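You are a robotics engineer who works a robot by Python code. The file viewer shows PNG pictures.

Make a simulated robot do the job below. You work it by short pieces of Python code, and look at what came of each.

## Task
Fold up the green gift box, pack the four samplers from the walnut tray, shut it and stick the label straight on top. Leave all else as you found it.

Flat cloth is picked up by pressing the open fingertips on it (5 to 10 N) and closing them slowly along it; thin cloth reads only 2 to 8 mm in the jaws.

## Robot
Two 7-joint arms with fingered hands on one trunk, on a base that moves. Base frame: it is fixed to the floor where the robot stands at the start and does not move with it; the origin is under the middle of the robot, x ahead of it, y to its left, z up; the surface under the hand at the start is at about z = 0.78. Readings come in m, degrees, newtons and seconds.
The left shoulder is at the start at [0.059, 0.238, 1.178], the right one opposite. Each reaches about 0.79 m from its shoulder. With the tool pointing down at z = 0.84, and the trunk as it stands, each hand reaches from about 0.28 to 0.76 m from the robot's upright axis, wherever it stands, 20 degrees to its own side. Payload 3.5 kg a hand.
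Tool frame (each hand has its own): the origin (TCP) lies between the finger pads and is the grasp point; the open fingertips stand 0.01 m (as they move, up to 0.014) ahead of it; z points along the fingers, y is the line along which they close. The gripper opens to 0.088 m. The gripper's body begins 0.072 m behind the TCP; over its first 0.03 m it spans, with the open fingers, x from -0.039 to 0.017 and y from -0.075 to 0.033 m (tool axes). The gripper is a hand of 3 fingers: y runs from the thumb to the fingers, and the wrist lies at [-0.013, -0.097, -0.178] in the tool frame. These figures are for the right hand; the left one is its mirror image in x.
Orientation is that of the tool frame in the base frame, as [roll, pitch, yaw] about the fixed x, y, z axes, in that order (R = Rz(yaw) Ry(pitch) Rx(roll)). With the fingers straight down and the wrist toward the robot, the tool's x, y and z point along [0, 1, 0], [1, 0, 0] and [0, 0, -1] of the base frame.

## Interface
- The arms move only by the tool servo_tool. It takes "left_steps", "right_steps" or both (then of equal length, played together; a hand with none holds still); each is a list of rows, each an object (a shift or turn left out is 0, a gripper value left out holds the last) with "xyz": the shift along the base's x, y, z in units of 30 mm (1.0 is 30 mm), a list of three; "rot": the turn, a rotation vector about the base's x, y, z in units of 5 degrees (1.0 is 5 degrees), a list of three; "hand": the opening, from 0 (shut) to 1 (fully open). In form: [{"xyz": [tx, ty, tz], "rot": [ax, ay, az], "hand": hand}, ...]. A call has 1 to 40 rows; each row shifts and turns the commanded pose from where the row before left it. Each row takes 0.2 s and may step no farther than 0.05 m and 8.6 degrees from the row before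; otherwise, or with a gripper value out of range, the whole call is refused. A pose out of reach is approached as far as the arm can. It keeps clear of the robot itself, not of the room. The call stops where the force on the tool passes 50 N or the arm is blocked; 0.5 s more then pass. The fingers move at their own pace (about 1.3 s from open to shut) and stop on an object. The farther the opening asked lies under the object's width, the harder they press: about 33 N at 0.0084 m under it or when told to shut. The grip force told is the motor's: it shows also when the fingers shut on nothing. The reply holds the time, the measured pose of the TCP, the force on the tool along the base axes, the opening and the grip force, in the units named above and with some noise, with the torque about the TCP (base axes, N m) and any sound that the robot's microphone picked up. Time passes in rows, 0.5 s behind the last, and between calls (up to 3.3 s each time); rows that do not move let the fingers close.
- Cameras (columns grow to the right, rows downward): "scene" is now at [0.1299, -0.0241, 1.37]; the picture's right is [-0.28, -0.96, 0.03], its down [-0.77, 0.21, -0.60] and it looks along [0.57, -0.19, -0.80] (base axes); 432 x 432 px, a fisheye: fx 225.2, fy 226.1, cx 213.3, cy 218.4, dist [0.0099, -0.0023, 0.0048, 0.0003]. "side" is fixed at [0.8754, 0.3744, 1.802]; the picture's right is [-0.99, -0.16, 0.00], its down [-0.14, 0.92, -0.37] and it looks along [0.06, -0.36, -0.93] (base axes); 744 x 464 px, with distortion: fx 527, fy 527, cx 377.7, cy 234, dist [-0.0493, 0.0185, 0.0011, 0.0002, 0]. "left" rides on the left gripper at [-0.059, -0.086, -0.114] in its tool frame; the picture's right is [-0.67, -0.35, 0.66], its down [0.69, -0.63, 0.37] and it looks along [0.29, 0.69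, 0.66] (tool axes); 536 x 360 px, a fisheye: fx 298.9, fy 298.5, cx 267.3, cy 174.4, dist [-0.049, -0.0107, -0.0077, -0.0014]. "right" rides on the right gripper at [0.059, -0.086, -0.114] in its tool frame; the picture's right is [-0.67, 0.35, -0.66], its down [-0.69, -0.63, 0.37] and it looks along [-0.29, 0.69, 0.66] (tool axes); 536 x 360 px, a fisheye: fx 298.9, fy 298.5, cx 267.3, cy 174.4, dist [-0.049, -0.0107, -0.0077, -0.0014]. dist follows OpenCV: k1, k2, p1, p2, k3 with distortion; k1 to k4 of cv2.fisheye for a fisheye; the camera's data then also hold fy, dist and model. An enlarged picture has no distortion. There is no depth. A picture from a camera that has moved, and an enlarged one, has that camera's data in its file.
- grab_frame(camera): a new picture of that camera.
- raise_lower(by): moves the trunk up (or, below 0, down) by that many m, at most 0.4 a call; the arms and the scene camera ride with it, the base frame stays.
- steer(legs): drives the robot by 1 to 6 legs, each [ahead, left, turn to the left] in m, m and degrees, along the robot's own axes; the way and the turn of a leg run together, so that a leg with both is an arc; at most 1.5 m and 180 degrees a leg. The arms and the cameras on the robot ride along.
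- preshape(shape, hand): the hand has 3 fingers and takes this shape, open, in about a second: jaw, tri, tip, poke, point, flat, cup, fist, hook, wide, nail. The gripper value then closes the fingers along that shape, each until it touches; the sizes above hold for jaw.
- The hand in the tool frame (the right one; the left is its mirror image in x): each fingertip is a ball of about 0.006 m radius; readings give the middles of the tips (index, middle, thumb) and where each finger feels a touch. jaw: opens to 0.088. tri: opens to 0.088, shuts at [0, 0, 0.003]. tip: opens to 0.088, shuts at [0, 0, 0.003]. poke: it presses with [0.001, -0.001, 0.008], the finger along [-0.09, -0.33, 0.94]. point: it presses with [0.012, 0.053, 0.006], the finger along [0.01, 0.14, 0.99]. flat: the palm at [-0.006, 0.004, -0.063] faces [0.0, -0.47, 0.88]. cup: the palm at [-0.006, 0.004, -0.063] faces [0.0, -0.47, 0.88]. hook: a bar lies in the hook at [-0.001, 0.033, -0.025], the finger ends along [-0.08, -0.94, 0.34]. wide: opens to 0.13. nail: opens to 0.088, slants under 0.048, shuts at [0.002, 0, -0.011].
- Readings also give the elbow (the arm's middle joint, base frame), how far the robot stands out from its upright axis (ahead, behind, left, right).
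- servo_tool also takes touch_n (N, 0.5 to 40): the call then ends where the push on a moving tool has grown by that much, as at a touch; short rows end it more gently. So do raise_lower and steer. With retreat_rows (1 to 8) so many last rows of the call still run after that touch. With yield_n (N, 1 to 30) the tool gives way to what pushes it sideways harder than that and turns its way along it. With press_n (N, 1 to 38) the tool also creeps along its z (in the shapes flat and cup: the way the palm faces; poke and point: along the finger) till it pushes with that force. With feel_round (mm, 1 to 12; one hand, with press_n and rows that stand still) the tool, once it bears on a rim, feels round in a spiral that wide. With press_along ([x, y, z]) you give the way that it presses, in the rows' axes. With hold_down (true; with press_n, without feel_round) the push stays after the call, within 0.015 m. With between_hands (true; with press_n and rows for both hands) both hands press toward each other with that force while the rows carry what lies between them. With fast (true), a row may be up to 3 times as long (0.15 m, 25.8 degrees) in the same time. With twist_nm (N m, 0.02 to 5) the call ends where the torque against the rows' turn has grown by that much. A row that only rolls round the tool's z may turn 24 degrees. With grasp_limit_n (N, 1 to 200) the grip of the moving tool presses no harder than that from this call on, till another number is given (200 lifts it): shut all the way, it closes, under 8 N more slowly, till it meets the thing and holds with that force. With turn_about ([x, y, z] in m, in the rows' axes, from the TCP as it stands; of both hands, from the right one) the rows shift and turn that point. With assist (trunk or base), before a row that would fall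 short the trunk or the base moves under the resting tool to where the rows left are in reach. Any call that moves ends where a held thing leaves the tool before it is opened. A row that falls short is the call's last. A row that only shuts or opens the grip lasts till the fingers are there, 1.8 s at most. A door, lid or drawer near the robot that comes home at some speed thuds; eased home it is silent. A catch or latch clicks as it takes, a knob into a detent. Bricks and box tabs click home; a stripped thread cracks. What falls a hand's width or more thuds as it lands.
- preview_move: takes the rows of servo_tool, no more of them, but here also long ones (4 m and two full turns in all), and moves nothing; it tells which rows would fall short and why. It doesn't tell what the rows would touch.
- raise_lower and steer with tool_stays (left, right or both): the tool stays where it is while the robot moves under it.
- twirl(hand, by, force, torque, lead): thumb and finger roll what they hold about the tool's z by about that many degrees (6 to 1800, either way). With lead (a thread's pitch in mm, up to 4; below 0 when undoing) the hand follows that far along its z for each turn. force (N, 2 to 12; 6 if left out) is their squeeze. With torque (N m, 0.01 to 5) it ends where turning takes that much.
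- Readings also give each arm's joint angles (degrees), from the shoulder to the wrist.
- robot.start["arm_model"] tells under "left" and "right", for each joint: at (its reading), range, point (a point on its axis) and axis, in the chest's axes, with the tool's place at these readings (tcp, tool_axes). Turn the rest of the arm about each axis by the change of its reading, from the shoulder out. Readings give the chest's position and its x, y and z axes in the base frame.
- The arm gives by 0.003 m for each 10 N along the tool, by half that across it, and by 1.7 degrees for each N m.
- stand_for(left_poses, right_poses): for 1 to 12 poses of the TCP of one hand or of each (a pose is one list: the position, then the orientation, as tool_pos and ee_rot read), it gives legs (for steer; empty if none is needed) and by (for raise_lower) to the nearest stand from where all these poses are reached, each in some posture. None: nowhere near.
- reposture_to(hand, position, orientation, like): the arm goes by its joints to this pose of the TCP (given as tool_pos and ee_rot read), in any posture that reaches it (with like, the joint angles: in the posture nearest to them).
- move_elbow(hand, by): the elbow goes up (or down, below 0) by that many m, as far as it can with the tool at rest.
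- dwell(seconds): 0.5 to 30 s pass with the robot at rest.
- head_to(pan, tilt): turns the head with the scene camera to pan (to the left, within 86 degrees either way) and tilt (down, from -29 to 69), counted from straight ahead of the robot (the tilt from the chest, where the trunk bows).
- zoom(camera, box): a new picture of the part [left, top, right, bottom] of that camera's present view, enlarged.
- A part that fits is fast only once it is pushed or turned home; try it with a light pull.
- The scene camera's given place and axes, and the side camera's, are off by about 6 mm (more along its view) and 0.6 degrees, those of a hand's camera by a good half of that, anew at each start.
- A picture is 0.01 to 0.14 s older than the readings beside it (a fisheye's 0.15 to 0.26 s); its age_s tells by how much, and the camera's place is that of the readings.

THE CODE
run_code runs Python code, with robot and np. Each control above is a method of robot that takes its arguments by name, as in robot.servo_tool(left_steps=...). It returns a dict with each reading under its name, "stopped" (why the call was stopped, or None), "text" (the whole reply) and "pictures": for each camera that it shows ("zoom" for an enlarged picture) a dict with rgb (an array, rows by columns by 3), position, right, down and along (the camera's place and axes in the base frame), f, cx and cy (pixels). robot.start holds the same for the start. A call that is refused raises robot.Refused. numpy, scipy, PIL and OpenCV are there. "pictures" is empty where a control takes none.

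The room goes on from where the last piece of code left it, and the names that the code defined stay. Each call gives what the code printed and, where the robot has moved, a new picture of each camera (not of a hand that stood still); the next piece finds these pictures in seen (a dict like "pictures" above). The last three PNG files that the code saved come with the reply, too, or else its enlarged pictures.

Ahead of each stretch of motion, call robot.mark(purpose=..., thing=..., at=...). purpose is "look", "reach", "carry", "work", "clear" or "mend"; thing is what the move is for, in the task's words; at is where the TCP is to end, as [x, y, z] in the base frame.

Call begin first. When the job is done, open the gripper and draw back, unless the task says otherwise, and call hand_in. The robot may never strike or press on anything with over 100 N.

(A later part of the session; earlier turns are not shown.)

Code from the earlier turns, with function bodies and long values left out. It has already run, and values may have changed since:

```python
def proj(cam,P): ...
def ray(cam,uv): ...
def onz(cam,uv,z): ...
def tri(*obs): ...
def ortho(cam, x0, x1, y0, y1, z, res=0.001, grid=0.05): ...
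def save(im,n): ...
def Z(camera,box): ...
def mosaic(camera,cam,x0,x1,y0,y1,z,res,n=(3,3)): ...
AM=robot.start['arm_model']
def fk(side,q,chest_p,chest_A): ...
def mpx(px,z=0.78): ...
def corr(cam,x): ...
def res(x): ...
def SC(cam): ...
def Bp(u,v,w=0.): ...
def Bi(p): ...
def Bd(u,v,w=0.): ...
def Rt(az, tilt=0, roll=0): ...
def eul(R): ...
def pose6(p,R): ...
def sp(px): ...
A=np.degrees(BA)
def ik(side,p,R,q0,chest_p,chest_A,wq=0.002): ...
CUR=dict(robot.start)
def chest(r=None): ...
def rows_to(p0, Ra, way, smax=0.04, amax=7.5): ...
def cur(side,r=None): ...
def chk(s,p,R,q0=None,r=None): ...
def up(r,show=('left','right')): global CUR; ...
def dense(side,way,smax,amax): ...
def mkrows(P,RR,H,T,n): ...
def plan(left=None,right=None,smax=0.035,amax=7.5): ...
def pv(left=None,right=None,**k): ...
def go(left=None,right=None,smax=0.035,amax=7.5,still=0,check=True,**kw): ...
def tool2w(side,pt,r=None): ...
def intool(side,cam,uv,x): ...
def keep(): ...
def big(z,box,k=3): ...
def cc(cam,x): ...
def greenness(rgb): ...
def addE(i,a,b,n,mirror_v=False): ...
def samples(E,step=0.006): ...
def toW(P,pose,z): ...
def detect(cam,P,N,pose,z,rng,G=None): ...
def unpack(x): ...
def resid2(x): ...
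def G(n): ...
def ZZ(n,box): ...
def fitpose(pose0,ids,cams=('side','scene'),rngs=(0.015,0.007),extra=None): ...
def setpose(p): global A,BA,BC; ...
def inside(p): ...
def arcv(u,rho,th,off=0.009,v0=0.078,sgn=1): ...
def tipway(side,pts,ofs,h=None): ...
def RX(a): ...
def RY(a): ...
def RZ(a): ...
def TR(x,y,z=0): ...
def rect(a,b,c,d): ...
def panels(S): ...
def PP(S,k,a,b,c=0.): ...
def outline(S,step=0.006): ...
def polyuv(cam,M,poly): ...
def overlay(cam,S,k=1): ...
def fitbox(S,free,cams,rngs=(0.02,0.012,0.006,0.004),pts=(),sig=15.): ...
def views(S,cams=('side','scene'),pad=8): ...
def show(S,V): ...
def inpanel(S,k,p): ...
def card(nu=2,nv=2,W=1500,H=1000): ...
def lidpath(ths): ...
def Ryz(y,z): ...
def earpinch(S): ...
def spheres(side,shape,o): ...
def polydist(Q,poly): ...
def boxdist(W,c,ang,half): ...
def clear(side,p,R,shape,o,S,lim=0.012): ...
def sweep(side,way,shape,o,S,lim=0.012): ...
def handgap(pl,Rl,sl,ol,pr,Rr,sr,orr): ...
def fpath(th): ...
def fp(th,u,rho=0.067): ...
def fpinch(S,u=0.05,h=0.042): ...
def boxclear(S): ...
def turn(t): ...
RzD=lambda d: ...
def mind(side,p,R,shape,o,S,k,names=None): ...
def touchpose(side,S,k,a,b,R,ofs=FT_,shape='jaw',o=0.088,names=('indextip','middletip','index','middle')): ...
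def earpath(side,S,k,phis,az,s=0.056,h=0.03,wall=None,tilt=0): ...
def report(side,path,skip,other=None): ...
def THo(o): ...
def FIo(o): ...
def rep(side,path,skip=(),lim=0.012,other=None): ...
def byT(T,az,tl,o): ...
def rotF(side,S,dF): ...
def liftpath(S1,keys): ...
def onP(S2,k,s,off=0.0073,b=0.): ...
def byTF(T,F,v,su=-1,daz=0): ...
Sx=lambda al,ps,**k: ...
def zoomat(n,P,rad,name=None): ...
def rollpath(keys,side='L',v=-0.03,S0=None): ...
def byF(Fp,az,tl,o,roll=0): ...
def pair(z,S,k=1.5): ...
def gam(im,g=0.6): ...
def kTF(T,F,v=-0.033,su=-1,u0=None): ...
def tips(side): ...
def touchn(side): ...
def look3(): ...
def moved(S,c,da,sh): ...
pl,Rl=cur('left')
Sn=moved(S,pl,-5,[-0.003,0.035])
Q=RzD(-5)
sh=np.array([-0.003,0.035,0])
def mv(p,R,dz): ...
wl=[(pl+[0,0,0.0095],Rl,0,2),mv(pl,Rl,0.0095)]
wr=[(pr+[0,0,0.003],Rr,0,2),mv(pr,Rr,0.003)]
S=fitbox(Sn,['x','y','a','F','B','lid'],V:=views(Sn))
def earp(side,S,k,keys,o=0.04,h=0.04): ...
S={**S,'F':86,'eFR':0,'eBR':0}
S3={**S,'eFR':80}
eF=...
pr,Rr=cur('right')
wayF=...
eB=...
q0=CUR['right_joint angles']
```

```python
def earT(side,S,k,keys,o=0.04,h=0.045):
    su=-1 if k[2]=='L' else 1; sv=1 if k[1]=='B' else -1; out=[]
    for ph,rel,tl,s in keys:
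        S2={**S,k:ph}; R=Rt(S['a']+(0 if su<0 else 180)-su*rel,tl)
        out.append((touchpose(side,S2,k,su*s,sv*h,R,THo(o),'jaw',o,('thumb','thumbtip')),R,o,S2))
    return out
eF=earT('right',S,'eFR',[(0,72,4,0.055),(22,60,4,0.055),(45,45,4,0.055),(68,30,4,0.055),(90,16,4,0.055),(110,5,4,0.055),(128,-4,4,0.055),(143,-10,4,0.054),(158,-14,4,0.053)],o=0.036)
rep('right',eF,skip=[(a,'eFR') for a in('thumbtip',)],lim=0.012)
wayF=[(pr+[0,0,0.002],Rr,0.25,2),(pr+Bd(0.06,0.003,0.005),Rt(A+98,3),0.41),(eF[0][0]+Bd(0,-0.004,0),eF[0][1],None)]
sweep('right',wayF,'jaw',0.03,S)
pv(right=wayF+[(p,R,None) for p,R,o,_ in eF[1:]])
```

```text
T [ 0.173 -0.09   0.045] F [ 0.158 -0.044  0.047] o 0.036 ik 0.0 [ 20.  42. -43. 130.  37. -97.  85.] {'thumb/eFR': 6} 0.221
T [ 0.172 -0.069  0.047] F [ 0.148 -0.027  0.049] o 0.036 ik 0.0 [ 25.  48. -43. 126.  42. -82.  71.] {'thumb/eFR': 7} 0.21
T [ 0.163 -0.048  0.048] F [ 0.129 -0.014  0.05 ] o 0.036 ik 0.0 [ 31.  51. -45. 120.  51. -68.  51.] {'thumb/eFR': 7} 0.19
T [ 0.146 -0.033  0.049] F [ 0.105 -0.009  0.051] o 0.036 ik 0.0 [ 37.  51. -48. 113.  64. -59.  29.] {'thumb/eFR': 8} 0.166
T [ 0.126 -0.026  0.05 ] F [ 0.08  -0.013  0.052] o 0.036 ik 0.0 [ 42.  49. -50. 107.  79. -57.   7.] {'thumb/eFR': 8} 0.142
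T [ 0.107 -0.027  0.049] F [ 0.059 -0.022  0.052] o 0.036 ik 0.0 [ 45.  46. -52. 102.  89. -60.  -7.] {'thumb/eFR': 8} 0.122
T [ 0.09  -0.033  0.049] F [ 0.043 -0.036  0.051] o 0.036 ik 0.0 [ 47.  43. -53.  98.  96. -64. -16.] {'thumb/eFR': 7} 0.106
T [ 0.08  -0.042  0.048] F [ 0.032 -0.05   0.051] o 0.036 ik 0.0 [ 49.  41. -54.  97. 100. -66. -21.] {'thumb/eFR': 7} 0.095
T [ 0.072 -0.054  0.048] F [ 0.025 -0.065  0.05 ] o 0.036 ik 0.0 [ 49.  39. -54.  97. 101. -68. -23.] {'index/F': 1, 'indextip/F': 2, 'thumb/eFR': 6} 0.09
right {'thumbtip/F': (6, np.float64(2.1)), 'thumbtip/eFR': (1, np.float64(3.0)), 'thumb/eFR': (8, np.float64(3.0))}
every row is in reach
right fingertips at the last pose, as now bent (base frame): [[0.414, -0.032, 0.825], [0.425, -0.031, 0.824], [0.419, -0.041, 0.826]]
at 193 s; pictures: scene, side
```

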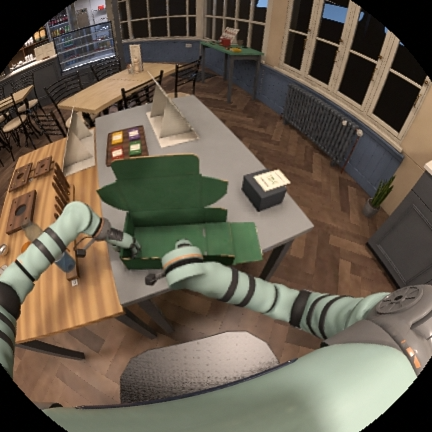

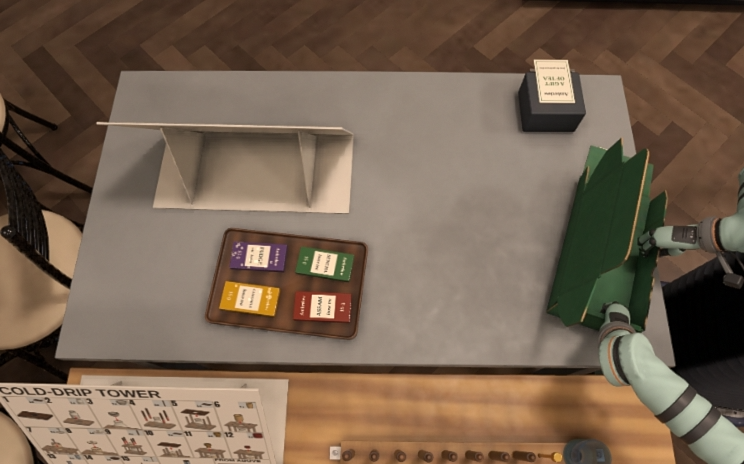

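```python
eF=earT('right',S,'eFR',[(0,72,4,0.055),(22,60,4,0.055),(45,45,4,0.055),(68,30,4,0.055),(90,16,4,0.055),(108,6,4,0.055),(124,0,4,0.055),(143,-3,4,0.054),(162,-3,4,0.053)],o=0.036)
robot.mark(purpose='work',thing='right front ear of the green gift box',at=[float(x) for x in eF[-1][0]])
r=go(right=wayF+[(p,R,None) for p,R,o,_ in eF[1:7]],smax=0.03)
r=go(right=[(p,R,None,2) for p,R,o,_ in eF[7:]],touch_n=3)
print(tips('right'),touchn('right'),CUR['left_force'])
S2={**S,'eFR':150}
S=fitbox(S2,['x','y','a','F','B','lid'],V:=views(S2)); save(overlay(V[1],S,2),'v1.png'); save(gam(G('right')['rgb']),'a1.png'); z=zoomat('left',Bp(0.09,-0.05,0.05),0.07); save(gam(pair(z,S,1.2)),'a2.png')
```

```text
t 197.4 stopped: None
   left_still pressing with : 26
   left_touch : [[-0.005, 0.0038, 0.0047], [0.0084, 0.0028, 0.0008], [-0.0005, -0.0061, 0.0025]]
   right_touch : [None, None, [0.0031, -0.0195, 0.0032]]
   right joints allow a turn about the tool's z of : [140.0, -230.0]
   right [0.4421, -0.0631, 0.8276] box [ 0.0675 -0.0311  0.0476] rot [175.8, 0.1, 168.2] F [-0.2, -0.8, 0.9] open 0.0355 grip 0.2 q [53.8, 47.7, -63.4, 101.3, 92.5, -51.5, -10.5]
t 199.2 stopped: None
   left_still pressing with : 26
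   left_touch : [[-0.0045, 0.0044, 0.004], [0.0083, 0.0034, 0.0012], [0.001, -0.006, 0.0024]]
   right_touch : [None, None, [0.0052, -0.0229, 0.0023]]
   right joints allow a turn about the tool's z of : [130.0, -230.0]
   right [0.42, -0.0351, 0.8307] box [ 0.0444 -0.0583  0.0507] rot [176.2, 0.2, 171.5] F [0.1, -1.6, 0.8] open 0.0375 grip 0.1 q [55.0, 45.2, -65.1, 104.0, 89.5, -52.9, -6.7]
[[ 0.0216 -0.0644  0.0491]
 [ 0.0197 -0.0504  0.0496]
 [ 0.0699 -0.057   0.0475]] [None, None, (array([ 0.0674, -0.0623,  0.0469]), array([-0.0025, -0.0052, -0.0006]))] [-0.3, -1.9, 25.9]
{'x': 0.4868, 'y': 0.0002, 'a': -101.3, 'F': 88.0, 'B': 87.9, 'lid': 8.7} sd [0.  0.  0.  0.2 0.3 0.4] n 446 med 0.56
at 199 s; pictures: scene, right, side, v1.png, a1.png, a2.png
```

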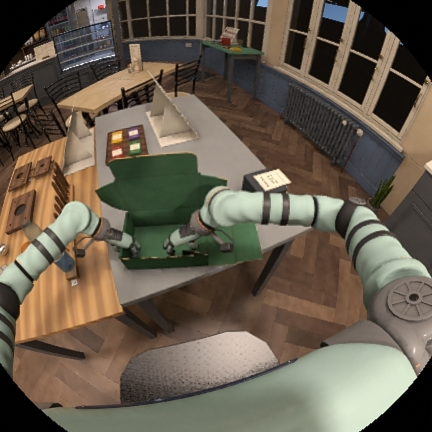

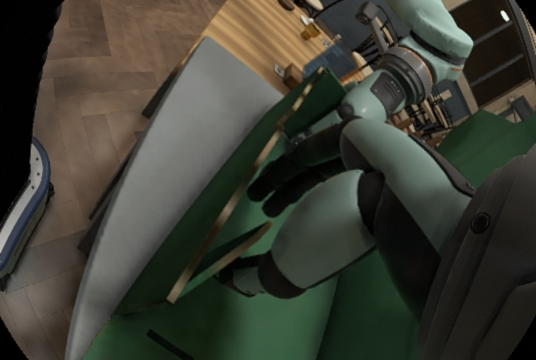

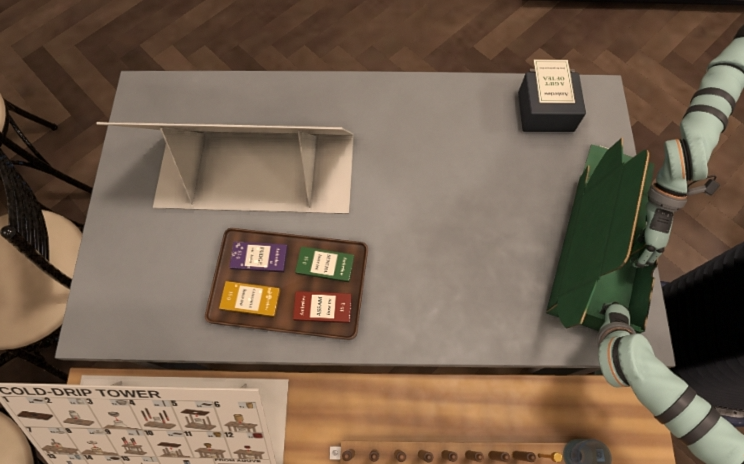

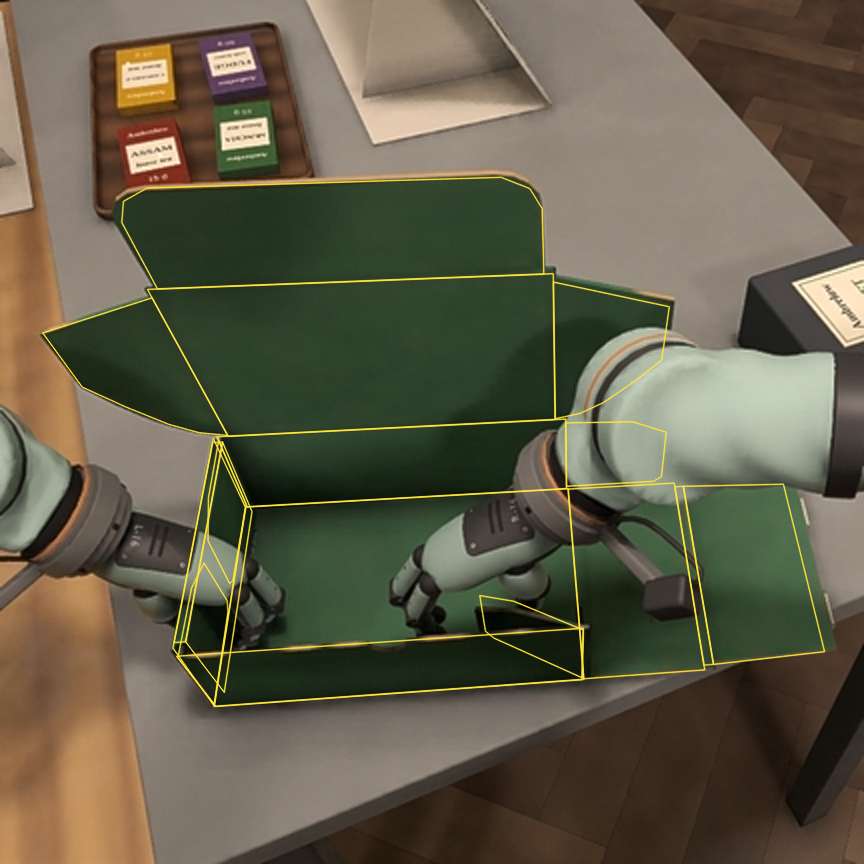

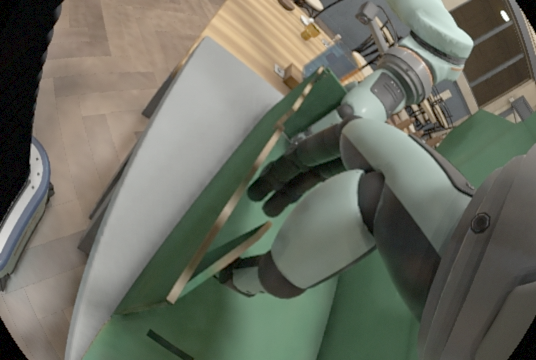

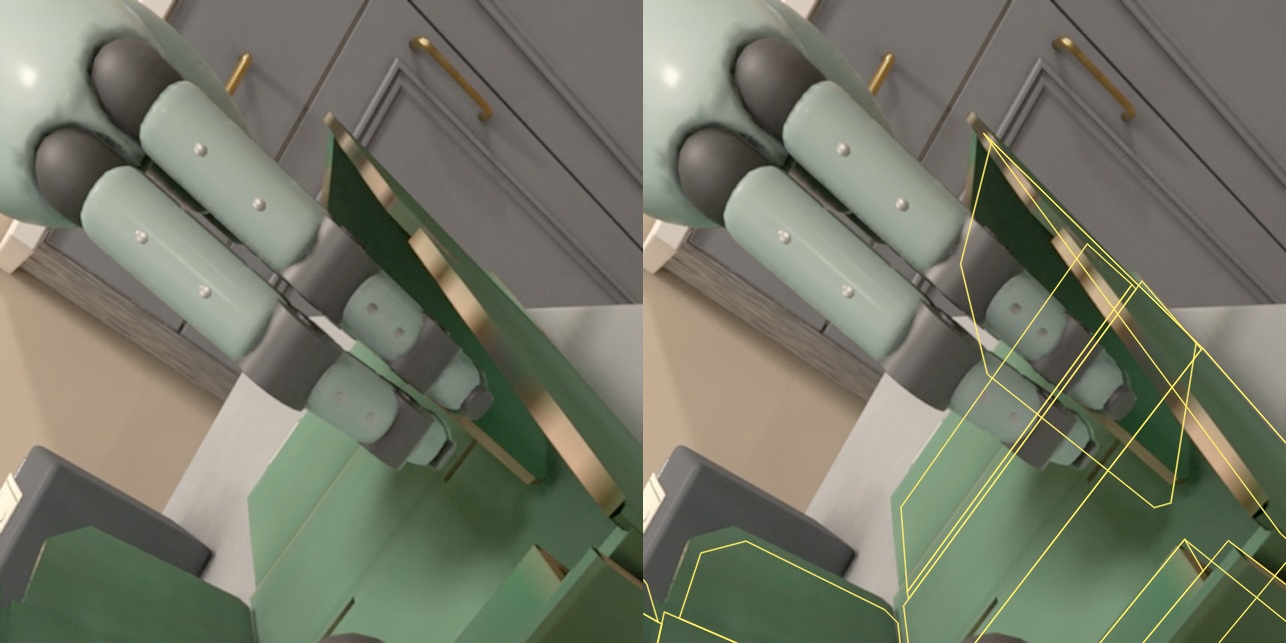

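```python
setpose([S['x'],S['y']-0.0015,np.radians(S['a'])]); S['y']-=0.0015
def byT2(T,rel,tl,o): R=Rt(A+180-rel,tl); return Bp(*T)-R@THo(o),R,o/0.088
def byF2(F,rel,tl,o): R=Rt(A+180-rel,tl); return Bp(*F)-R@FIo(o),R,o/0.088
S3={**S,'eFR':85}
eB=earp('right',S3,'eBR',[(0,-5,12,0.062),(20,-4,12,0.061),(45,-1,12,0.058),(68,3,12,0.056),(90,8,12,0.055),(110,13,12,0.055),(128,18,12,0.055),(145,22,12,0.054),(163,24,12,0.053)],o=0.026,h=0.048)
wayB=[byT2((0.088,-0.032,0.064),0,6,0.034),byT2((0.128,-0.018,0.090),0,8,0.03),byF2((0.135,0.0,0.096),0,10,0.026),byF2((0.207,0.045,0.072),-2,12,0.026),byF2((0.211,0.088,0.056),-5,12,0.026),(eB[0][0]+Bd(0.008,0.008,0.002),eB[0][1],None)]
sweep('right',wayB,'jaw',0.028,S3)
rep('right',eB,skip=[(a,'eBR') for a in('index','indextip','middle','middletip')],lim=0.015)
pv(right=wayB+[(p,R,None) for p,R,o,_ in eB[1:]],smax=0.03)
```

```text
right {'index/F': (5, np.float64(0.0)), 'indextip/F': (6, np.float64(0.0)), 'thumbtip/eFR': (7, np.float64(1.7)), 'middletip/eBR': (11, np.float64(4.6)), 'index/eBR': (7, np.float64(5.6)), 'indextip/eBR': (5, np.float64(5.6))}
T [0.217 0.098 0.041] F [0.18  0.095 0.048] o 0.026 ik 0.0 [ 49.  44. -39.  61. 131. -81. -57.] {} 0.263
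T [0.218 0.077 0.042] F [0.18  0.074 0.049] o 0.026 ik 0.0 [ 45.  47. -38.  70. 129. -77. -54.] {} 0.256
T [0.208 0.051 0.043] F [0.171 0.051 0.05 ] o 0.026 ik 0.0 [ 40.  50. -38.  81. 123. -70. -48.] {'palm/dR': 14, 'middle/dR': 14} 0.24
T [0.191 0.032 0.044] F [0.153 0.034 0.05 ] o 0.026 ik 0.0 [ 38.  51. -39.  89. 115. -62. -41.] {} 0.22
T [0.17  0.02  0.044] F [0.133 0.025 0.051] o 0.026 ik 0.0 [ 37.  51. -41.  94. 105. -56. -31.] {} 0.198
T [0.151 0.014 0.044] F [0.115 0.022 0.051] o 0.026 ik 0.0 [ 36.  49. -42.  98.  95. -52. -20.] {} 0.18
T [0.134 0.014 0.044] F [0.098 0.025 0.051] o 0.026 ik 0.0 [ 36.  47. -42. 100.  84. -51.  -9.] {} 0.165
T [0.119 0.019 0.044] F [0.084 0.033 0.05 ] o 0.026 ik 0.0 [ 37.  44. -42.  99.  77. -52.  -1.] {'thumb/eFR': 15, 'thumbtip/eFR': 15} 0.155
T [0.107 0.031 0.043] F [0.073 0.046 0.05 ] o 0.026 ik 0.0 [ 38.  41. -42.  96.  75. -52.   1.] {'middle/B': 12, 'middle/lid': 12} 0.149
every row is in reach
right fingertips at the last pose, as now bent (base frame): [[0.516, -0.076, 0.832], [0.527, -0.084, 0.832], [0.492, -0.118, 0.823]]
at 199 s; pictures: scene, side
```

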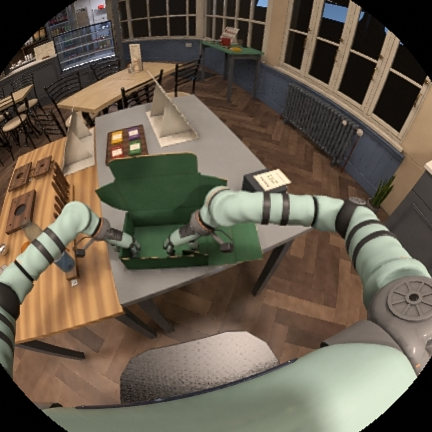

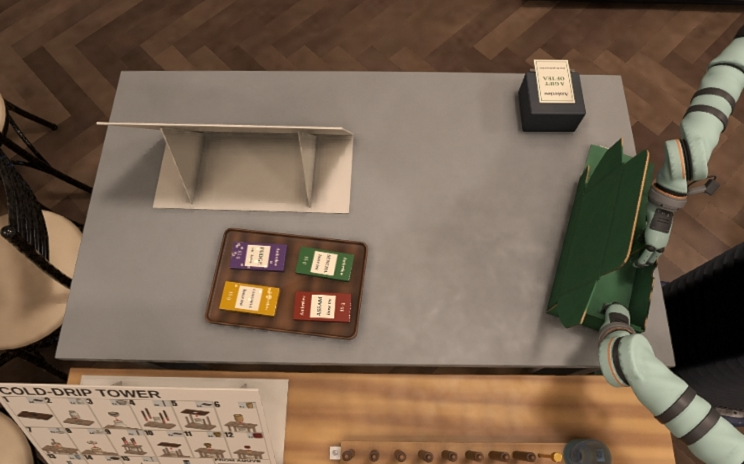

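```python
robot.mark(purpose='reach',thing='right back ear of the green gift box',at=[float(x) for x in wayB[-1][0]])
r=go(right=wayB,smax=0.03)
print(tips('right'))
S=fitbox(S3,['x','y','a','F','B','lid','eBR'],V:=views(S3)+[G('left')]); save(overlay(V[1],S,2),'v1.png'); save(overlay(V[0],S,1.5),'v0.png')
```

```text
t 201.8 stopped: None
   left_still pressing with : 26
   left_touch : [[-0.0047, 0.004, 0.0037], [0.0086, 0.0028, 0.0008], [0.0005, -0.0062, 0.0019]]
   right joints allow a turn about the tool's z of : [40.0, -40.0]
   right [0.5488, -0.2242, 0.8305] box [0.2065 0.1044 0.0505] rot [167.8, -0.2, 173.8] F [0.1, 0.7, 0.3] open 0.0247 grip 0.1 q [52.4, 47.8, -47.8, 59.9, 139.2, -77.6, -61.3]
[[0.1872 0.0979 0.051 ]
 [0.1866 0.1119 0.0505]
 [0.2253 0.1058 0.0428]]
{'x': 0.4872, 'y': -0.0002, 'a': -101.4, 'F': 87.4, 'B': 88.8, 'lid': 7.9, 'eBR': 0.7} sd [0.  0.  0.  0.1 0.2 0.3 0.4] n 674 med 0.62
at 202 s; pictures: scene, right, side, v1.png, v0.png
```

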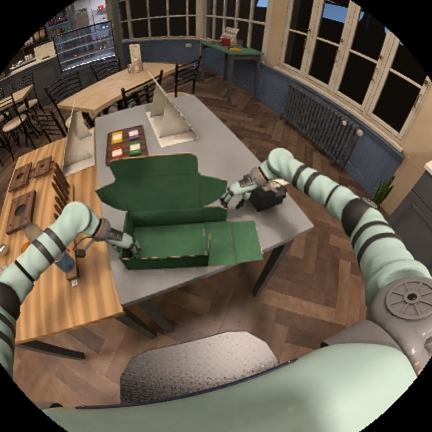

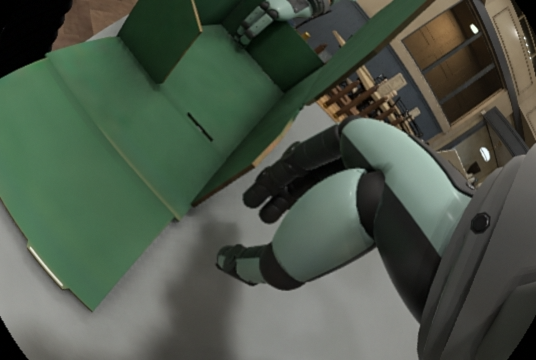

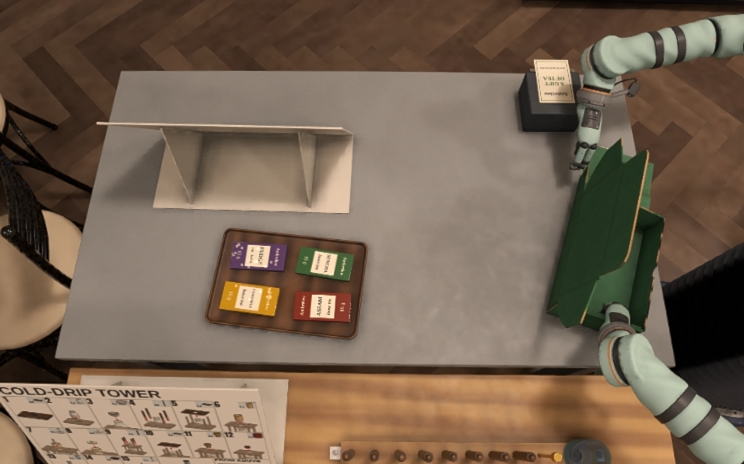

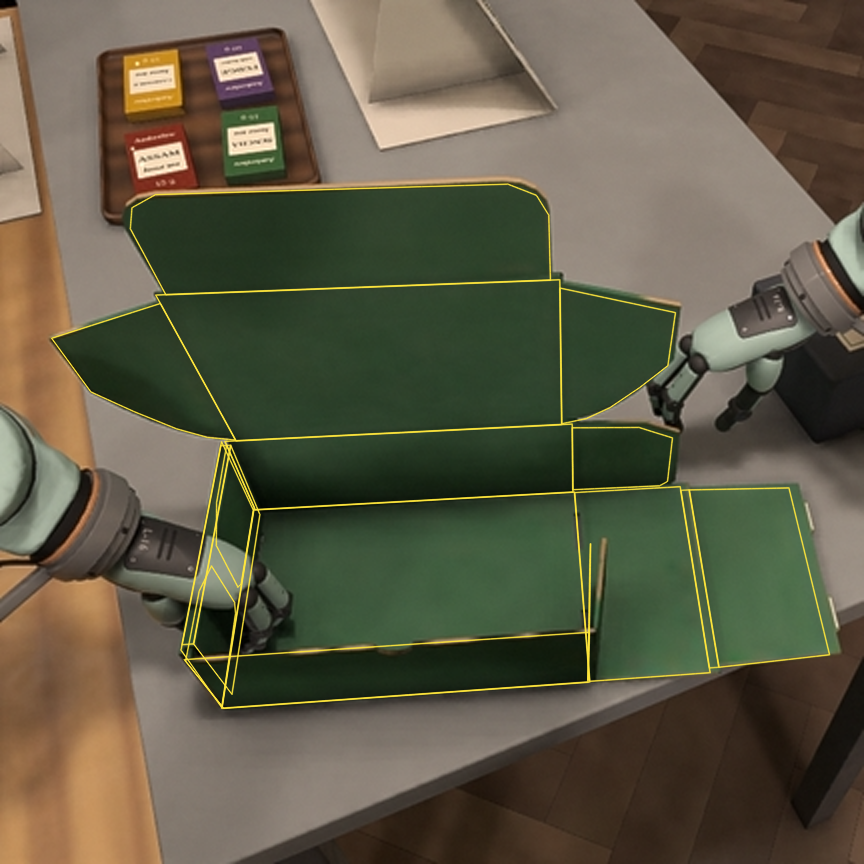

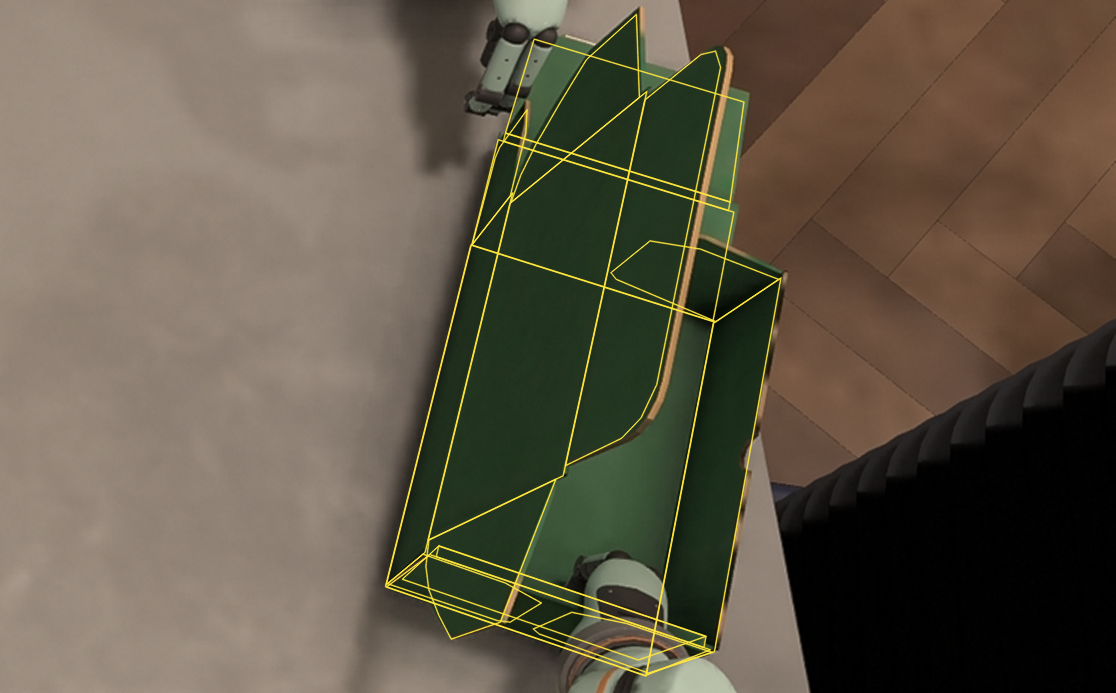

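```python
S={**S,'y':S['y']-0.0035,'eBR':0,'eFR':80,'B':88.3,'lid':8.5}; setpose([S['x'],S['y'],np.radians(S['a'])])
eB=earp('right',S,'eBR',[(0,-5,12,0.061),(20,-4,12,0.060),(45,-1,12,0.058),(68,3,12,0.056),(90,8,12,0.055),(110,13,12,0.055),(128,18,12,0.055),(147,22,12,0.054),(167,24,12,0.053)],o=0.026,h=0.048)
robot.mark(purpose='work',thing='right back ear of the green gift box',at=[float(x) for x in eB[-1][0]])
r=go(right=[(p,R,None) for p,R,o,_ in eB],smax=0.025)
print(tips('right'),touchn('right'),CUR['left_force'])
S2={**S,'eBR':165}
save(gam(overlay(G('right'),S2,2)),'a1.png'); z=zoomat('scene',Bp(0.09,0.02,0.05),0.1); save(gam(pair(z,S2,1.5)),'a2.png')
```

```text
t 203.8 stopped: None
   left_still pressing with : 26
   left_touch : [[-0.0049, 0.0037, 0.0043], [0.0088, 0.0029, 0.0011], [-0.0008, -0.0058, 0.0013]]
   right_touch : [None, [-0.0145, 0.0411, -0.0193], None]
   right joints allow a turn about the tool's z of : [130.0, -230.0]
   right [0.5092, -0.0982, 0.8266] box [0.0883 0.0403 0.0466] rot [168.2, -0.1, 144.5] F [0.0, 0.1, 0.3] open 0.0253 grip 0.1 q [49.4, 50.1, -59.7, 97.0, 74.0, -37.2, 7.5]
[[0.0683 0.044  0.047 ]
 [0.0746 0.0565 0.0465]
 [0.1055 0.0323 0.0391]] [None, (array([0.0611, 0.0684, 0.0739]), array([-0.0135,  0.0119,  0.0274])), None] [-0.2, -1.1, 27.2]
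at 204 s; pictures: scene, right, side, a1.png, a2.png
```

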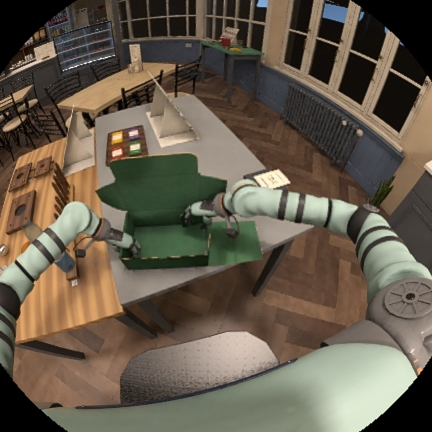

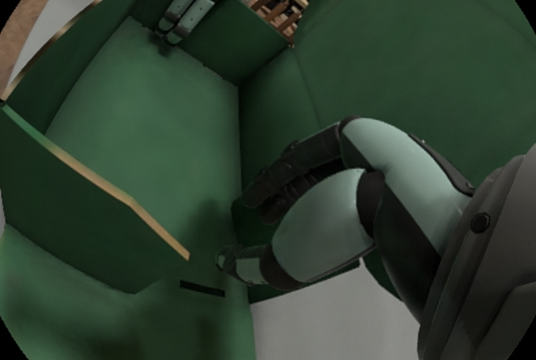

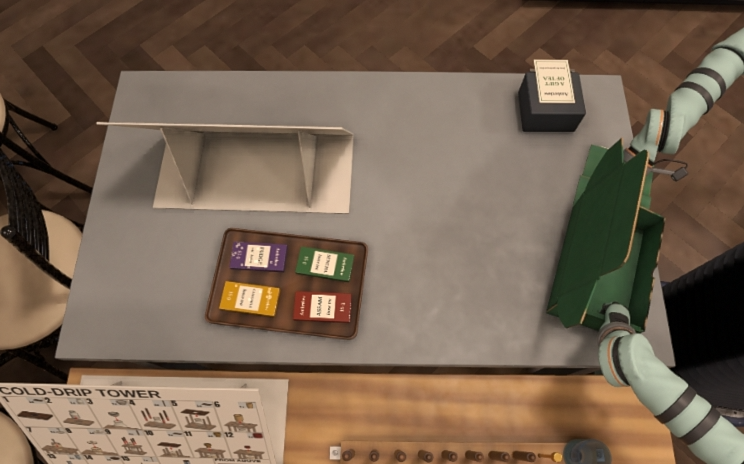

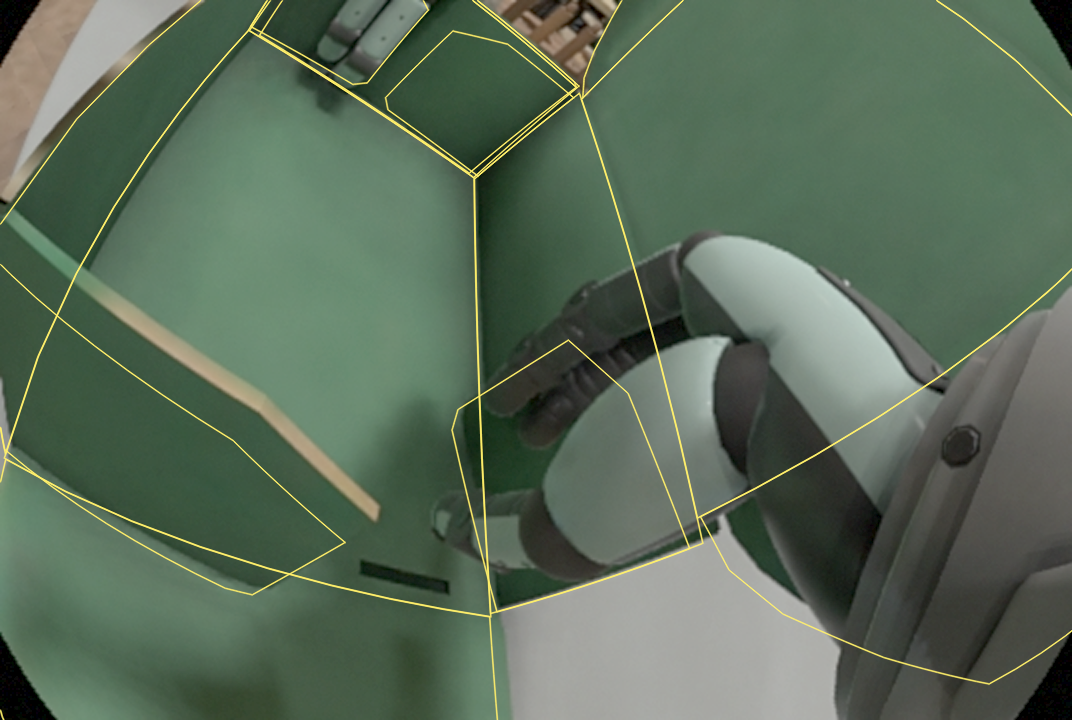

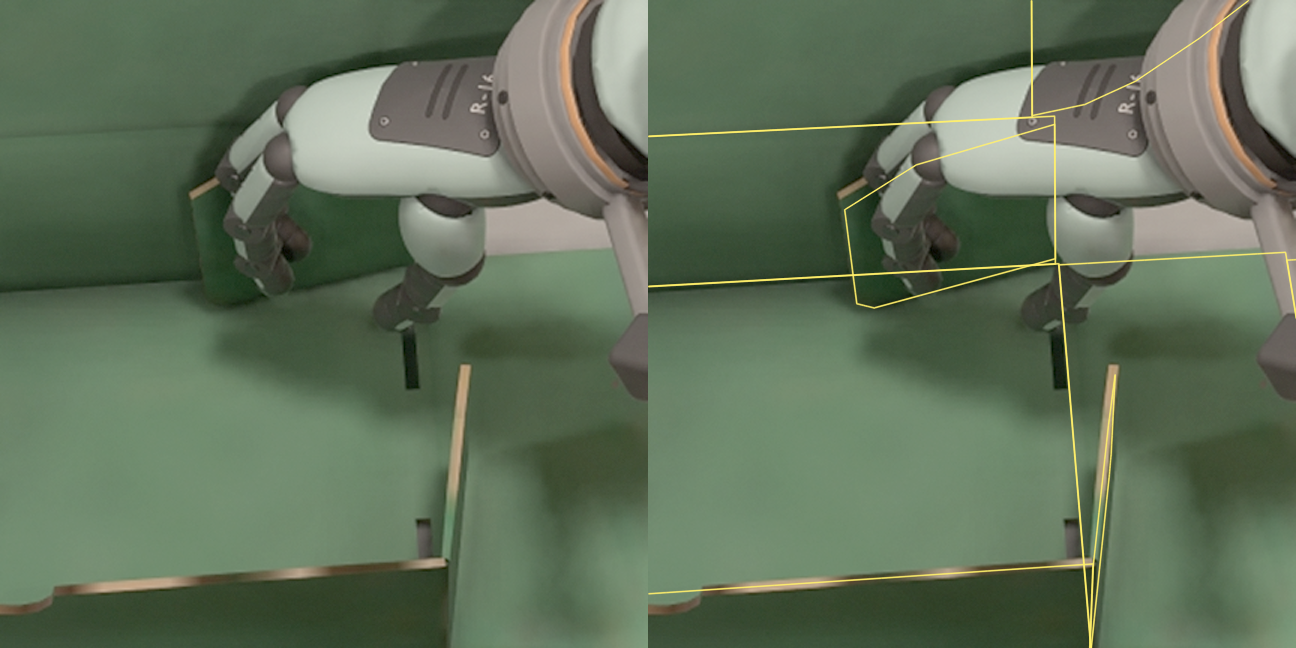

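```python
Sx={**S,'eBR':165}
lidp=[]
for ld,B_,rel,tl in [(8.5,88.3,62,22),(-5,87,66,24),(-20,85.5,68,26),(-38,85,68,28)]:
    S2={**S,'eBR':88,'lid':ld,'B':B_}; R=Rt(A+180-rel,tl)
    lidp.append((touchpose('right',S2,'lid',0.03,0.125,R,FIo(0.03),'jaw',0.03),R,0.03,S2))
print([ (round(mind('right',p,R,'jaw',0.03,S2,'lid'),4)) for p,R,o,S2 in lidp])
```

```text
[np.float64(0.0001), np.float64(0.0), np.float64(-0.0061), np.float64(-0.0109)]
at 204 s; pictures: none, as the robot has not moved
```

```python
def touch2(side,S,k,a,b,R,ofs,o,names=('indextip','middletip','index','middle'),sgn=-1,shape='jaw'):
    M=panels(S)[k][0]; n=sgn*M[:3,2]; c=(M@np.array([a,b,0,1]))[:3]; d=0.04
    for i in range(300):
        p=c+n*d-R@ofs; g=mind(side,p,R,shape,o,S,k,names)
        if g<0.0002: break
        d-=max(g*0.8,0.0002)
    return p
lidp=[]
for ld,B_,rel,tl in [(8.5,88.3,50,24),(-5,87,54,24),(-20,85.5,56,26),(-37,85,56,28)]:
    S2={**S,'eBR':88,'lid':ld,'B':B_}; R=Rt(A+180-rel,tl)
    lidp.append((touch2('right',S2,'lid',0.04,0.125,R,FIo(0.03),0.03,sgn=1),R,0.03,S2))
rep('right',lidp,skip=[(a,'lid') for a in('index','indextip','middle','middletip')],lim=0.02)
way1=[byF2((0.078,0.04,0.075),26,13,0.026),byF2((0.075,0.034,0.11),32,16,0.03),(lidp[0][0]+Bd(0.005,-0.012,-0.02),lidp[0][1],None)]
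sweep('right',way1,'jaw',0.028,{**S,'eBR':120})
Sl={**S,'eBR':87,'lid':-19,'B':85}
def liftR(S1,keys):
    out=[]
    for al,psi,rel,tl,s,b,o in keys:
        S2={**S1,'oR':al,'iR':psi,'eFR':max(80,np.interp(al,[25,60,90],[80,87,90])),'eBR':88}
        R=Rt(S1['a']+180-rel,tl); p=touchpose('right',S2,'iR',s,b,R,THo(o),'jaw',o,('thumb','thumbtip')); out.append((p,R,o,S2))
    return out
lf=liftR(Sl,[(0,0,52,48,0.058,-0.059,0.04),(12,10,50,47,0.059,-0.058,0.04),(25,14,44,45,0.060,-0.056,0.04),(40,15,34,42,0.061,-0.055,0.04),(55,16,22,40,0.062,-0.052,0.04),(68,18,12,38,0.062,-0.05,0.04),(79,19,5,37,0.062,-0.048,0.036),(88,25,0,36,0.062,-0.046,0.032)])
rep('right',lf,skip=[('thumbtip','iR')])
way2=[byT2((0.12,0.02,0.15),56,32,0.04),byT2((0.235,-0.06,0.06),54,42,0.04),byT2((0.287,-0.092,0.01),52,47,0.04),byT2((0.288,-0.088,-0.017),52,48,0.04)]
pv(right=way1+[(p,R,None) for p,R,o,_ in lidp]+way2,smax=0.04)
```

```text
T [0.065 0.017 0.185] F [0.04  0.047 0.201] o 0.03 ik 0.0 [ 42.  38. -37. 121.  43. -77.  60.] {'index/tuck': 6, 'indextip/tuck': 13, 'middle/tuck': -3, 'middletip/tuck': 5} 0.177
T [0.063 0.055 0.189] F [0.04  0.087 0.205] o 0.03 ik 0.0 [ 46.  37. -37. 114.  43. -76.  60.] {'index/tuck': 8, 'indextip/tuck': 12, 'middle/tuck': 0, 'middletip/tuck': 4} 0.194
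T [0.061 0.093 0.181] F [0.04  0.125 0.198] o 0.03 ik 0.0 [ 47.  35. -37. 106.  38. -68.  57.] {'index/tuck': 16, 'indextip/tuck': 17, 'middle/tuck': 9, 'middletip/tuck': 9} 0.207
T [0.061 0.128 0.161] F [0.04 0.16 0.18] o 0.03 ik 0.0 [ 48.  34. -38.  96.  35. -57.  52.] {'thumbtip/lid': 14, 'middle/tuck': 14, 'middletip/tuck': 13} 0.205
right {'middle/B': (9, np.float64(0.0)), 'thumbtip/eBR': (5, np.float64(0.0)), 'middle/lid': (9, np.float64(0.0)), 'indextip/eBR': (8, np.float64(1.0)), 'middletip/eBR': (7, np.float64(1.0))}
T [ 0.264 -0.059 -0.015] F [ 0.242 -0.031  0.023] o 0.04 ik 0.0 [ -8.  51. -32. 106.  47.  24. -23.] {'thumb/iR': 0, 'thumbtip/table': 5} 0.309
T [ 0.263 -0.058  0.031] F [ 0.24  -0.03   0.068] o 0.04 ik 0.0 [-11.  53. -24. 115.  54.  14. -22.] {'thumb/iR': 0} 0.308
T [ 0.25  -0.056  0.07 ] F [ 0.223 -0.03   0.106] o 0.04 ik 0.0 [ -9.  59. -22. 121.  59.   5. -18.] {'thumb/iR': 1} 0.298
T [ 0.227 -0.055  0.103] F [ 0.195 -0.033  0.137] o 0.04 ik 0.0 [  4.  72. -32. 124.  61.   5. -10.] {'thumb/iR': 7} 0.28
T [ 0.197 -0.052  0.129] F [ 0.159 -0.037  0.161] o 0.04 ik 0.0 [ 33.  82. -60. 123.  47.  13.  11.] {} 0.253
T [ 0.164 -0.05   0.143] F [ 0.123 -0.041  0.175] o 0.04 ik 0.0 [ 58.  80. -81. 120.  32.  18.  27.] {} 0.224
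T [ 0.134 -0.048  0.149] F [ 0.096 -0.045  0.177] o 0.036 ik 0.0 [ 70.  76. -92. 116.  24.  22.  35.] {} 0.201
T [ 0.104 -0.046  0.149] F [ 0.068 -0.046  0.174] o 0.032 ik 0.0 [ 77.  70. -97. 112.  21.  24.  39.] {} 0.175
every row is in reach
right fingertips at the last pose, as now bent (base frame): [[0.37, -0.251, 0.797], [0.376, -0.264, 0.797], [0.349, -0.268, 0.768]]
at 204 s; pictures: scene, side
```

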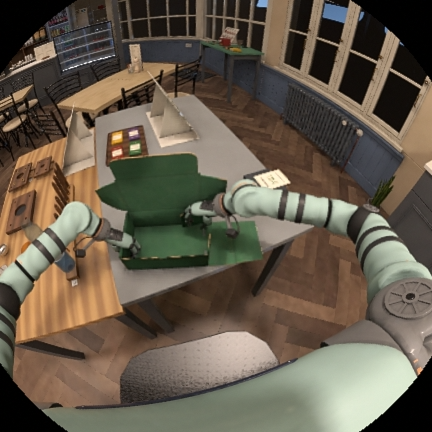

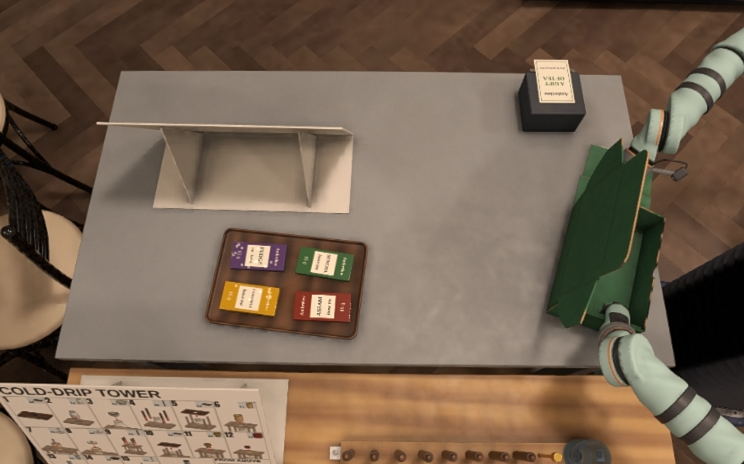

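```python
lidp=[]
for ld,B_,rel,tl in [(8.5,88.3,50,24),(-5,87,54,24),(-20,85.5,56,26),(-38,85,56,28)]:
    S2={**S,'eBR':88,'lid':ld,'B':B_}; R=Rt(A+180-rel,tl)
    lidp.append((touch2('right',S2,'lid',0.04,0.118,R,FIo(0.03),0.03,sgn=1),R,0.03,S2))
way1[-1]=(lidp[0][0]+Bd(0.005,-0.012,-0.02),lidp[0][1],None)
robot.mark(purpose='work',thing='lid of the green gift box',at=[float(x) for x in lidp[-1][0]])
r=go(right=way1+[(p,R,None,1.3) for p,R,o,_ in lidp],smax=0.035)
print(CUR['left_force'])
robot.mark(purpose='reach',thing='right side wall of the green gift box',at=[float(x) for x in way2[-1][0]])
r=go(right=[byF2((0.05,0.11,0.185),56,29,0.034)]+way2,smax=0.04)
S=fitbox(Sl,['x','y','a','F','B','lid','eBR','eFR'],V:=views(Sl)+[G('right')],rngs=(0.03,0.02,0.012,0.006,0.004)); show(S,V)
```

```text
t 206.3 stopped: None
   left_still pressing with : 26
   left_touch : [[-0.0047, 0.0046, 0.0039], [0.0095, 0.0032, 0.0013], [0.001, -0.0058, 0.0019]]
   right_touch : [None, [-0.0127, 0.0174, 0.0095], None]
   right joints allow a turn about the tool's z of : [100.0, -30.0]
   right [0.6131, -0.0837, 0.9472] box [0.0536 0.1393 0.1672] rot [152.1, 0.2, 112.9] F [-2.0, 0.6, 1.2] open 0.0288 grip 0.0 q [49.4, 37.6, -41.8, 98.3, 33.7, -56.3, 56.9]
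[0.2, -2.3, 26.1]
t 209.6 stopped: None
   left_still pressing with : 26
   left_touch : [[-0.0047, 0.0036, 0.0039], [0.0089, 0.0029, 0.0011], [-0.0004, -0.0069, 0.002]]
   right joints allow a turn about the tool's z of : [80.0, -190.0]
   right [0.3613, -0.2609, 0.7864] box [ 0.277  -0.0726  0.0064] rot [131.9, -0.2, 116.6] F [0.2, 0.2, -0.2] open 0.0389 grip 0.1 q [-21.9, 32.9, -8.9, 107.8, -34.2, 22.1, 47.1]
{'x': 0.4877, 'y': -0.0, 'a': -101.4, 'F': 86.8, 'B': 85.1, 'lid': -15.3, 'eBR': 83.1, 'eFR': 72.1} sd [0.  0.  0.  0.2 0.3 0.4 0.7 2. ] n 548 med 0.68
at 210 s; pictures: scene, right, side, v0.png, v1.png, v2.png
```

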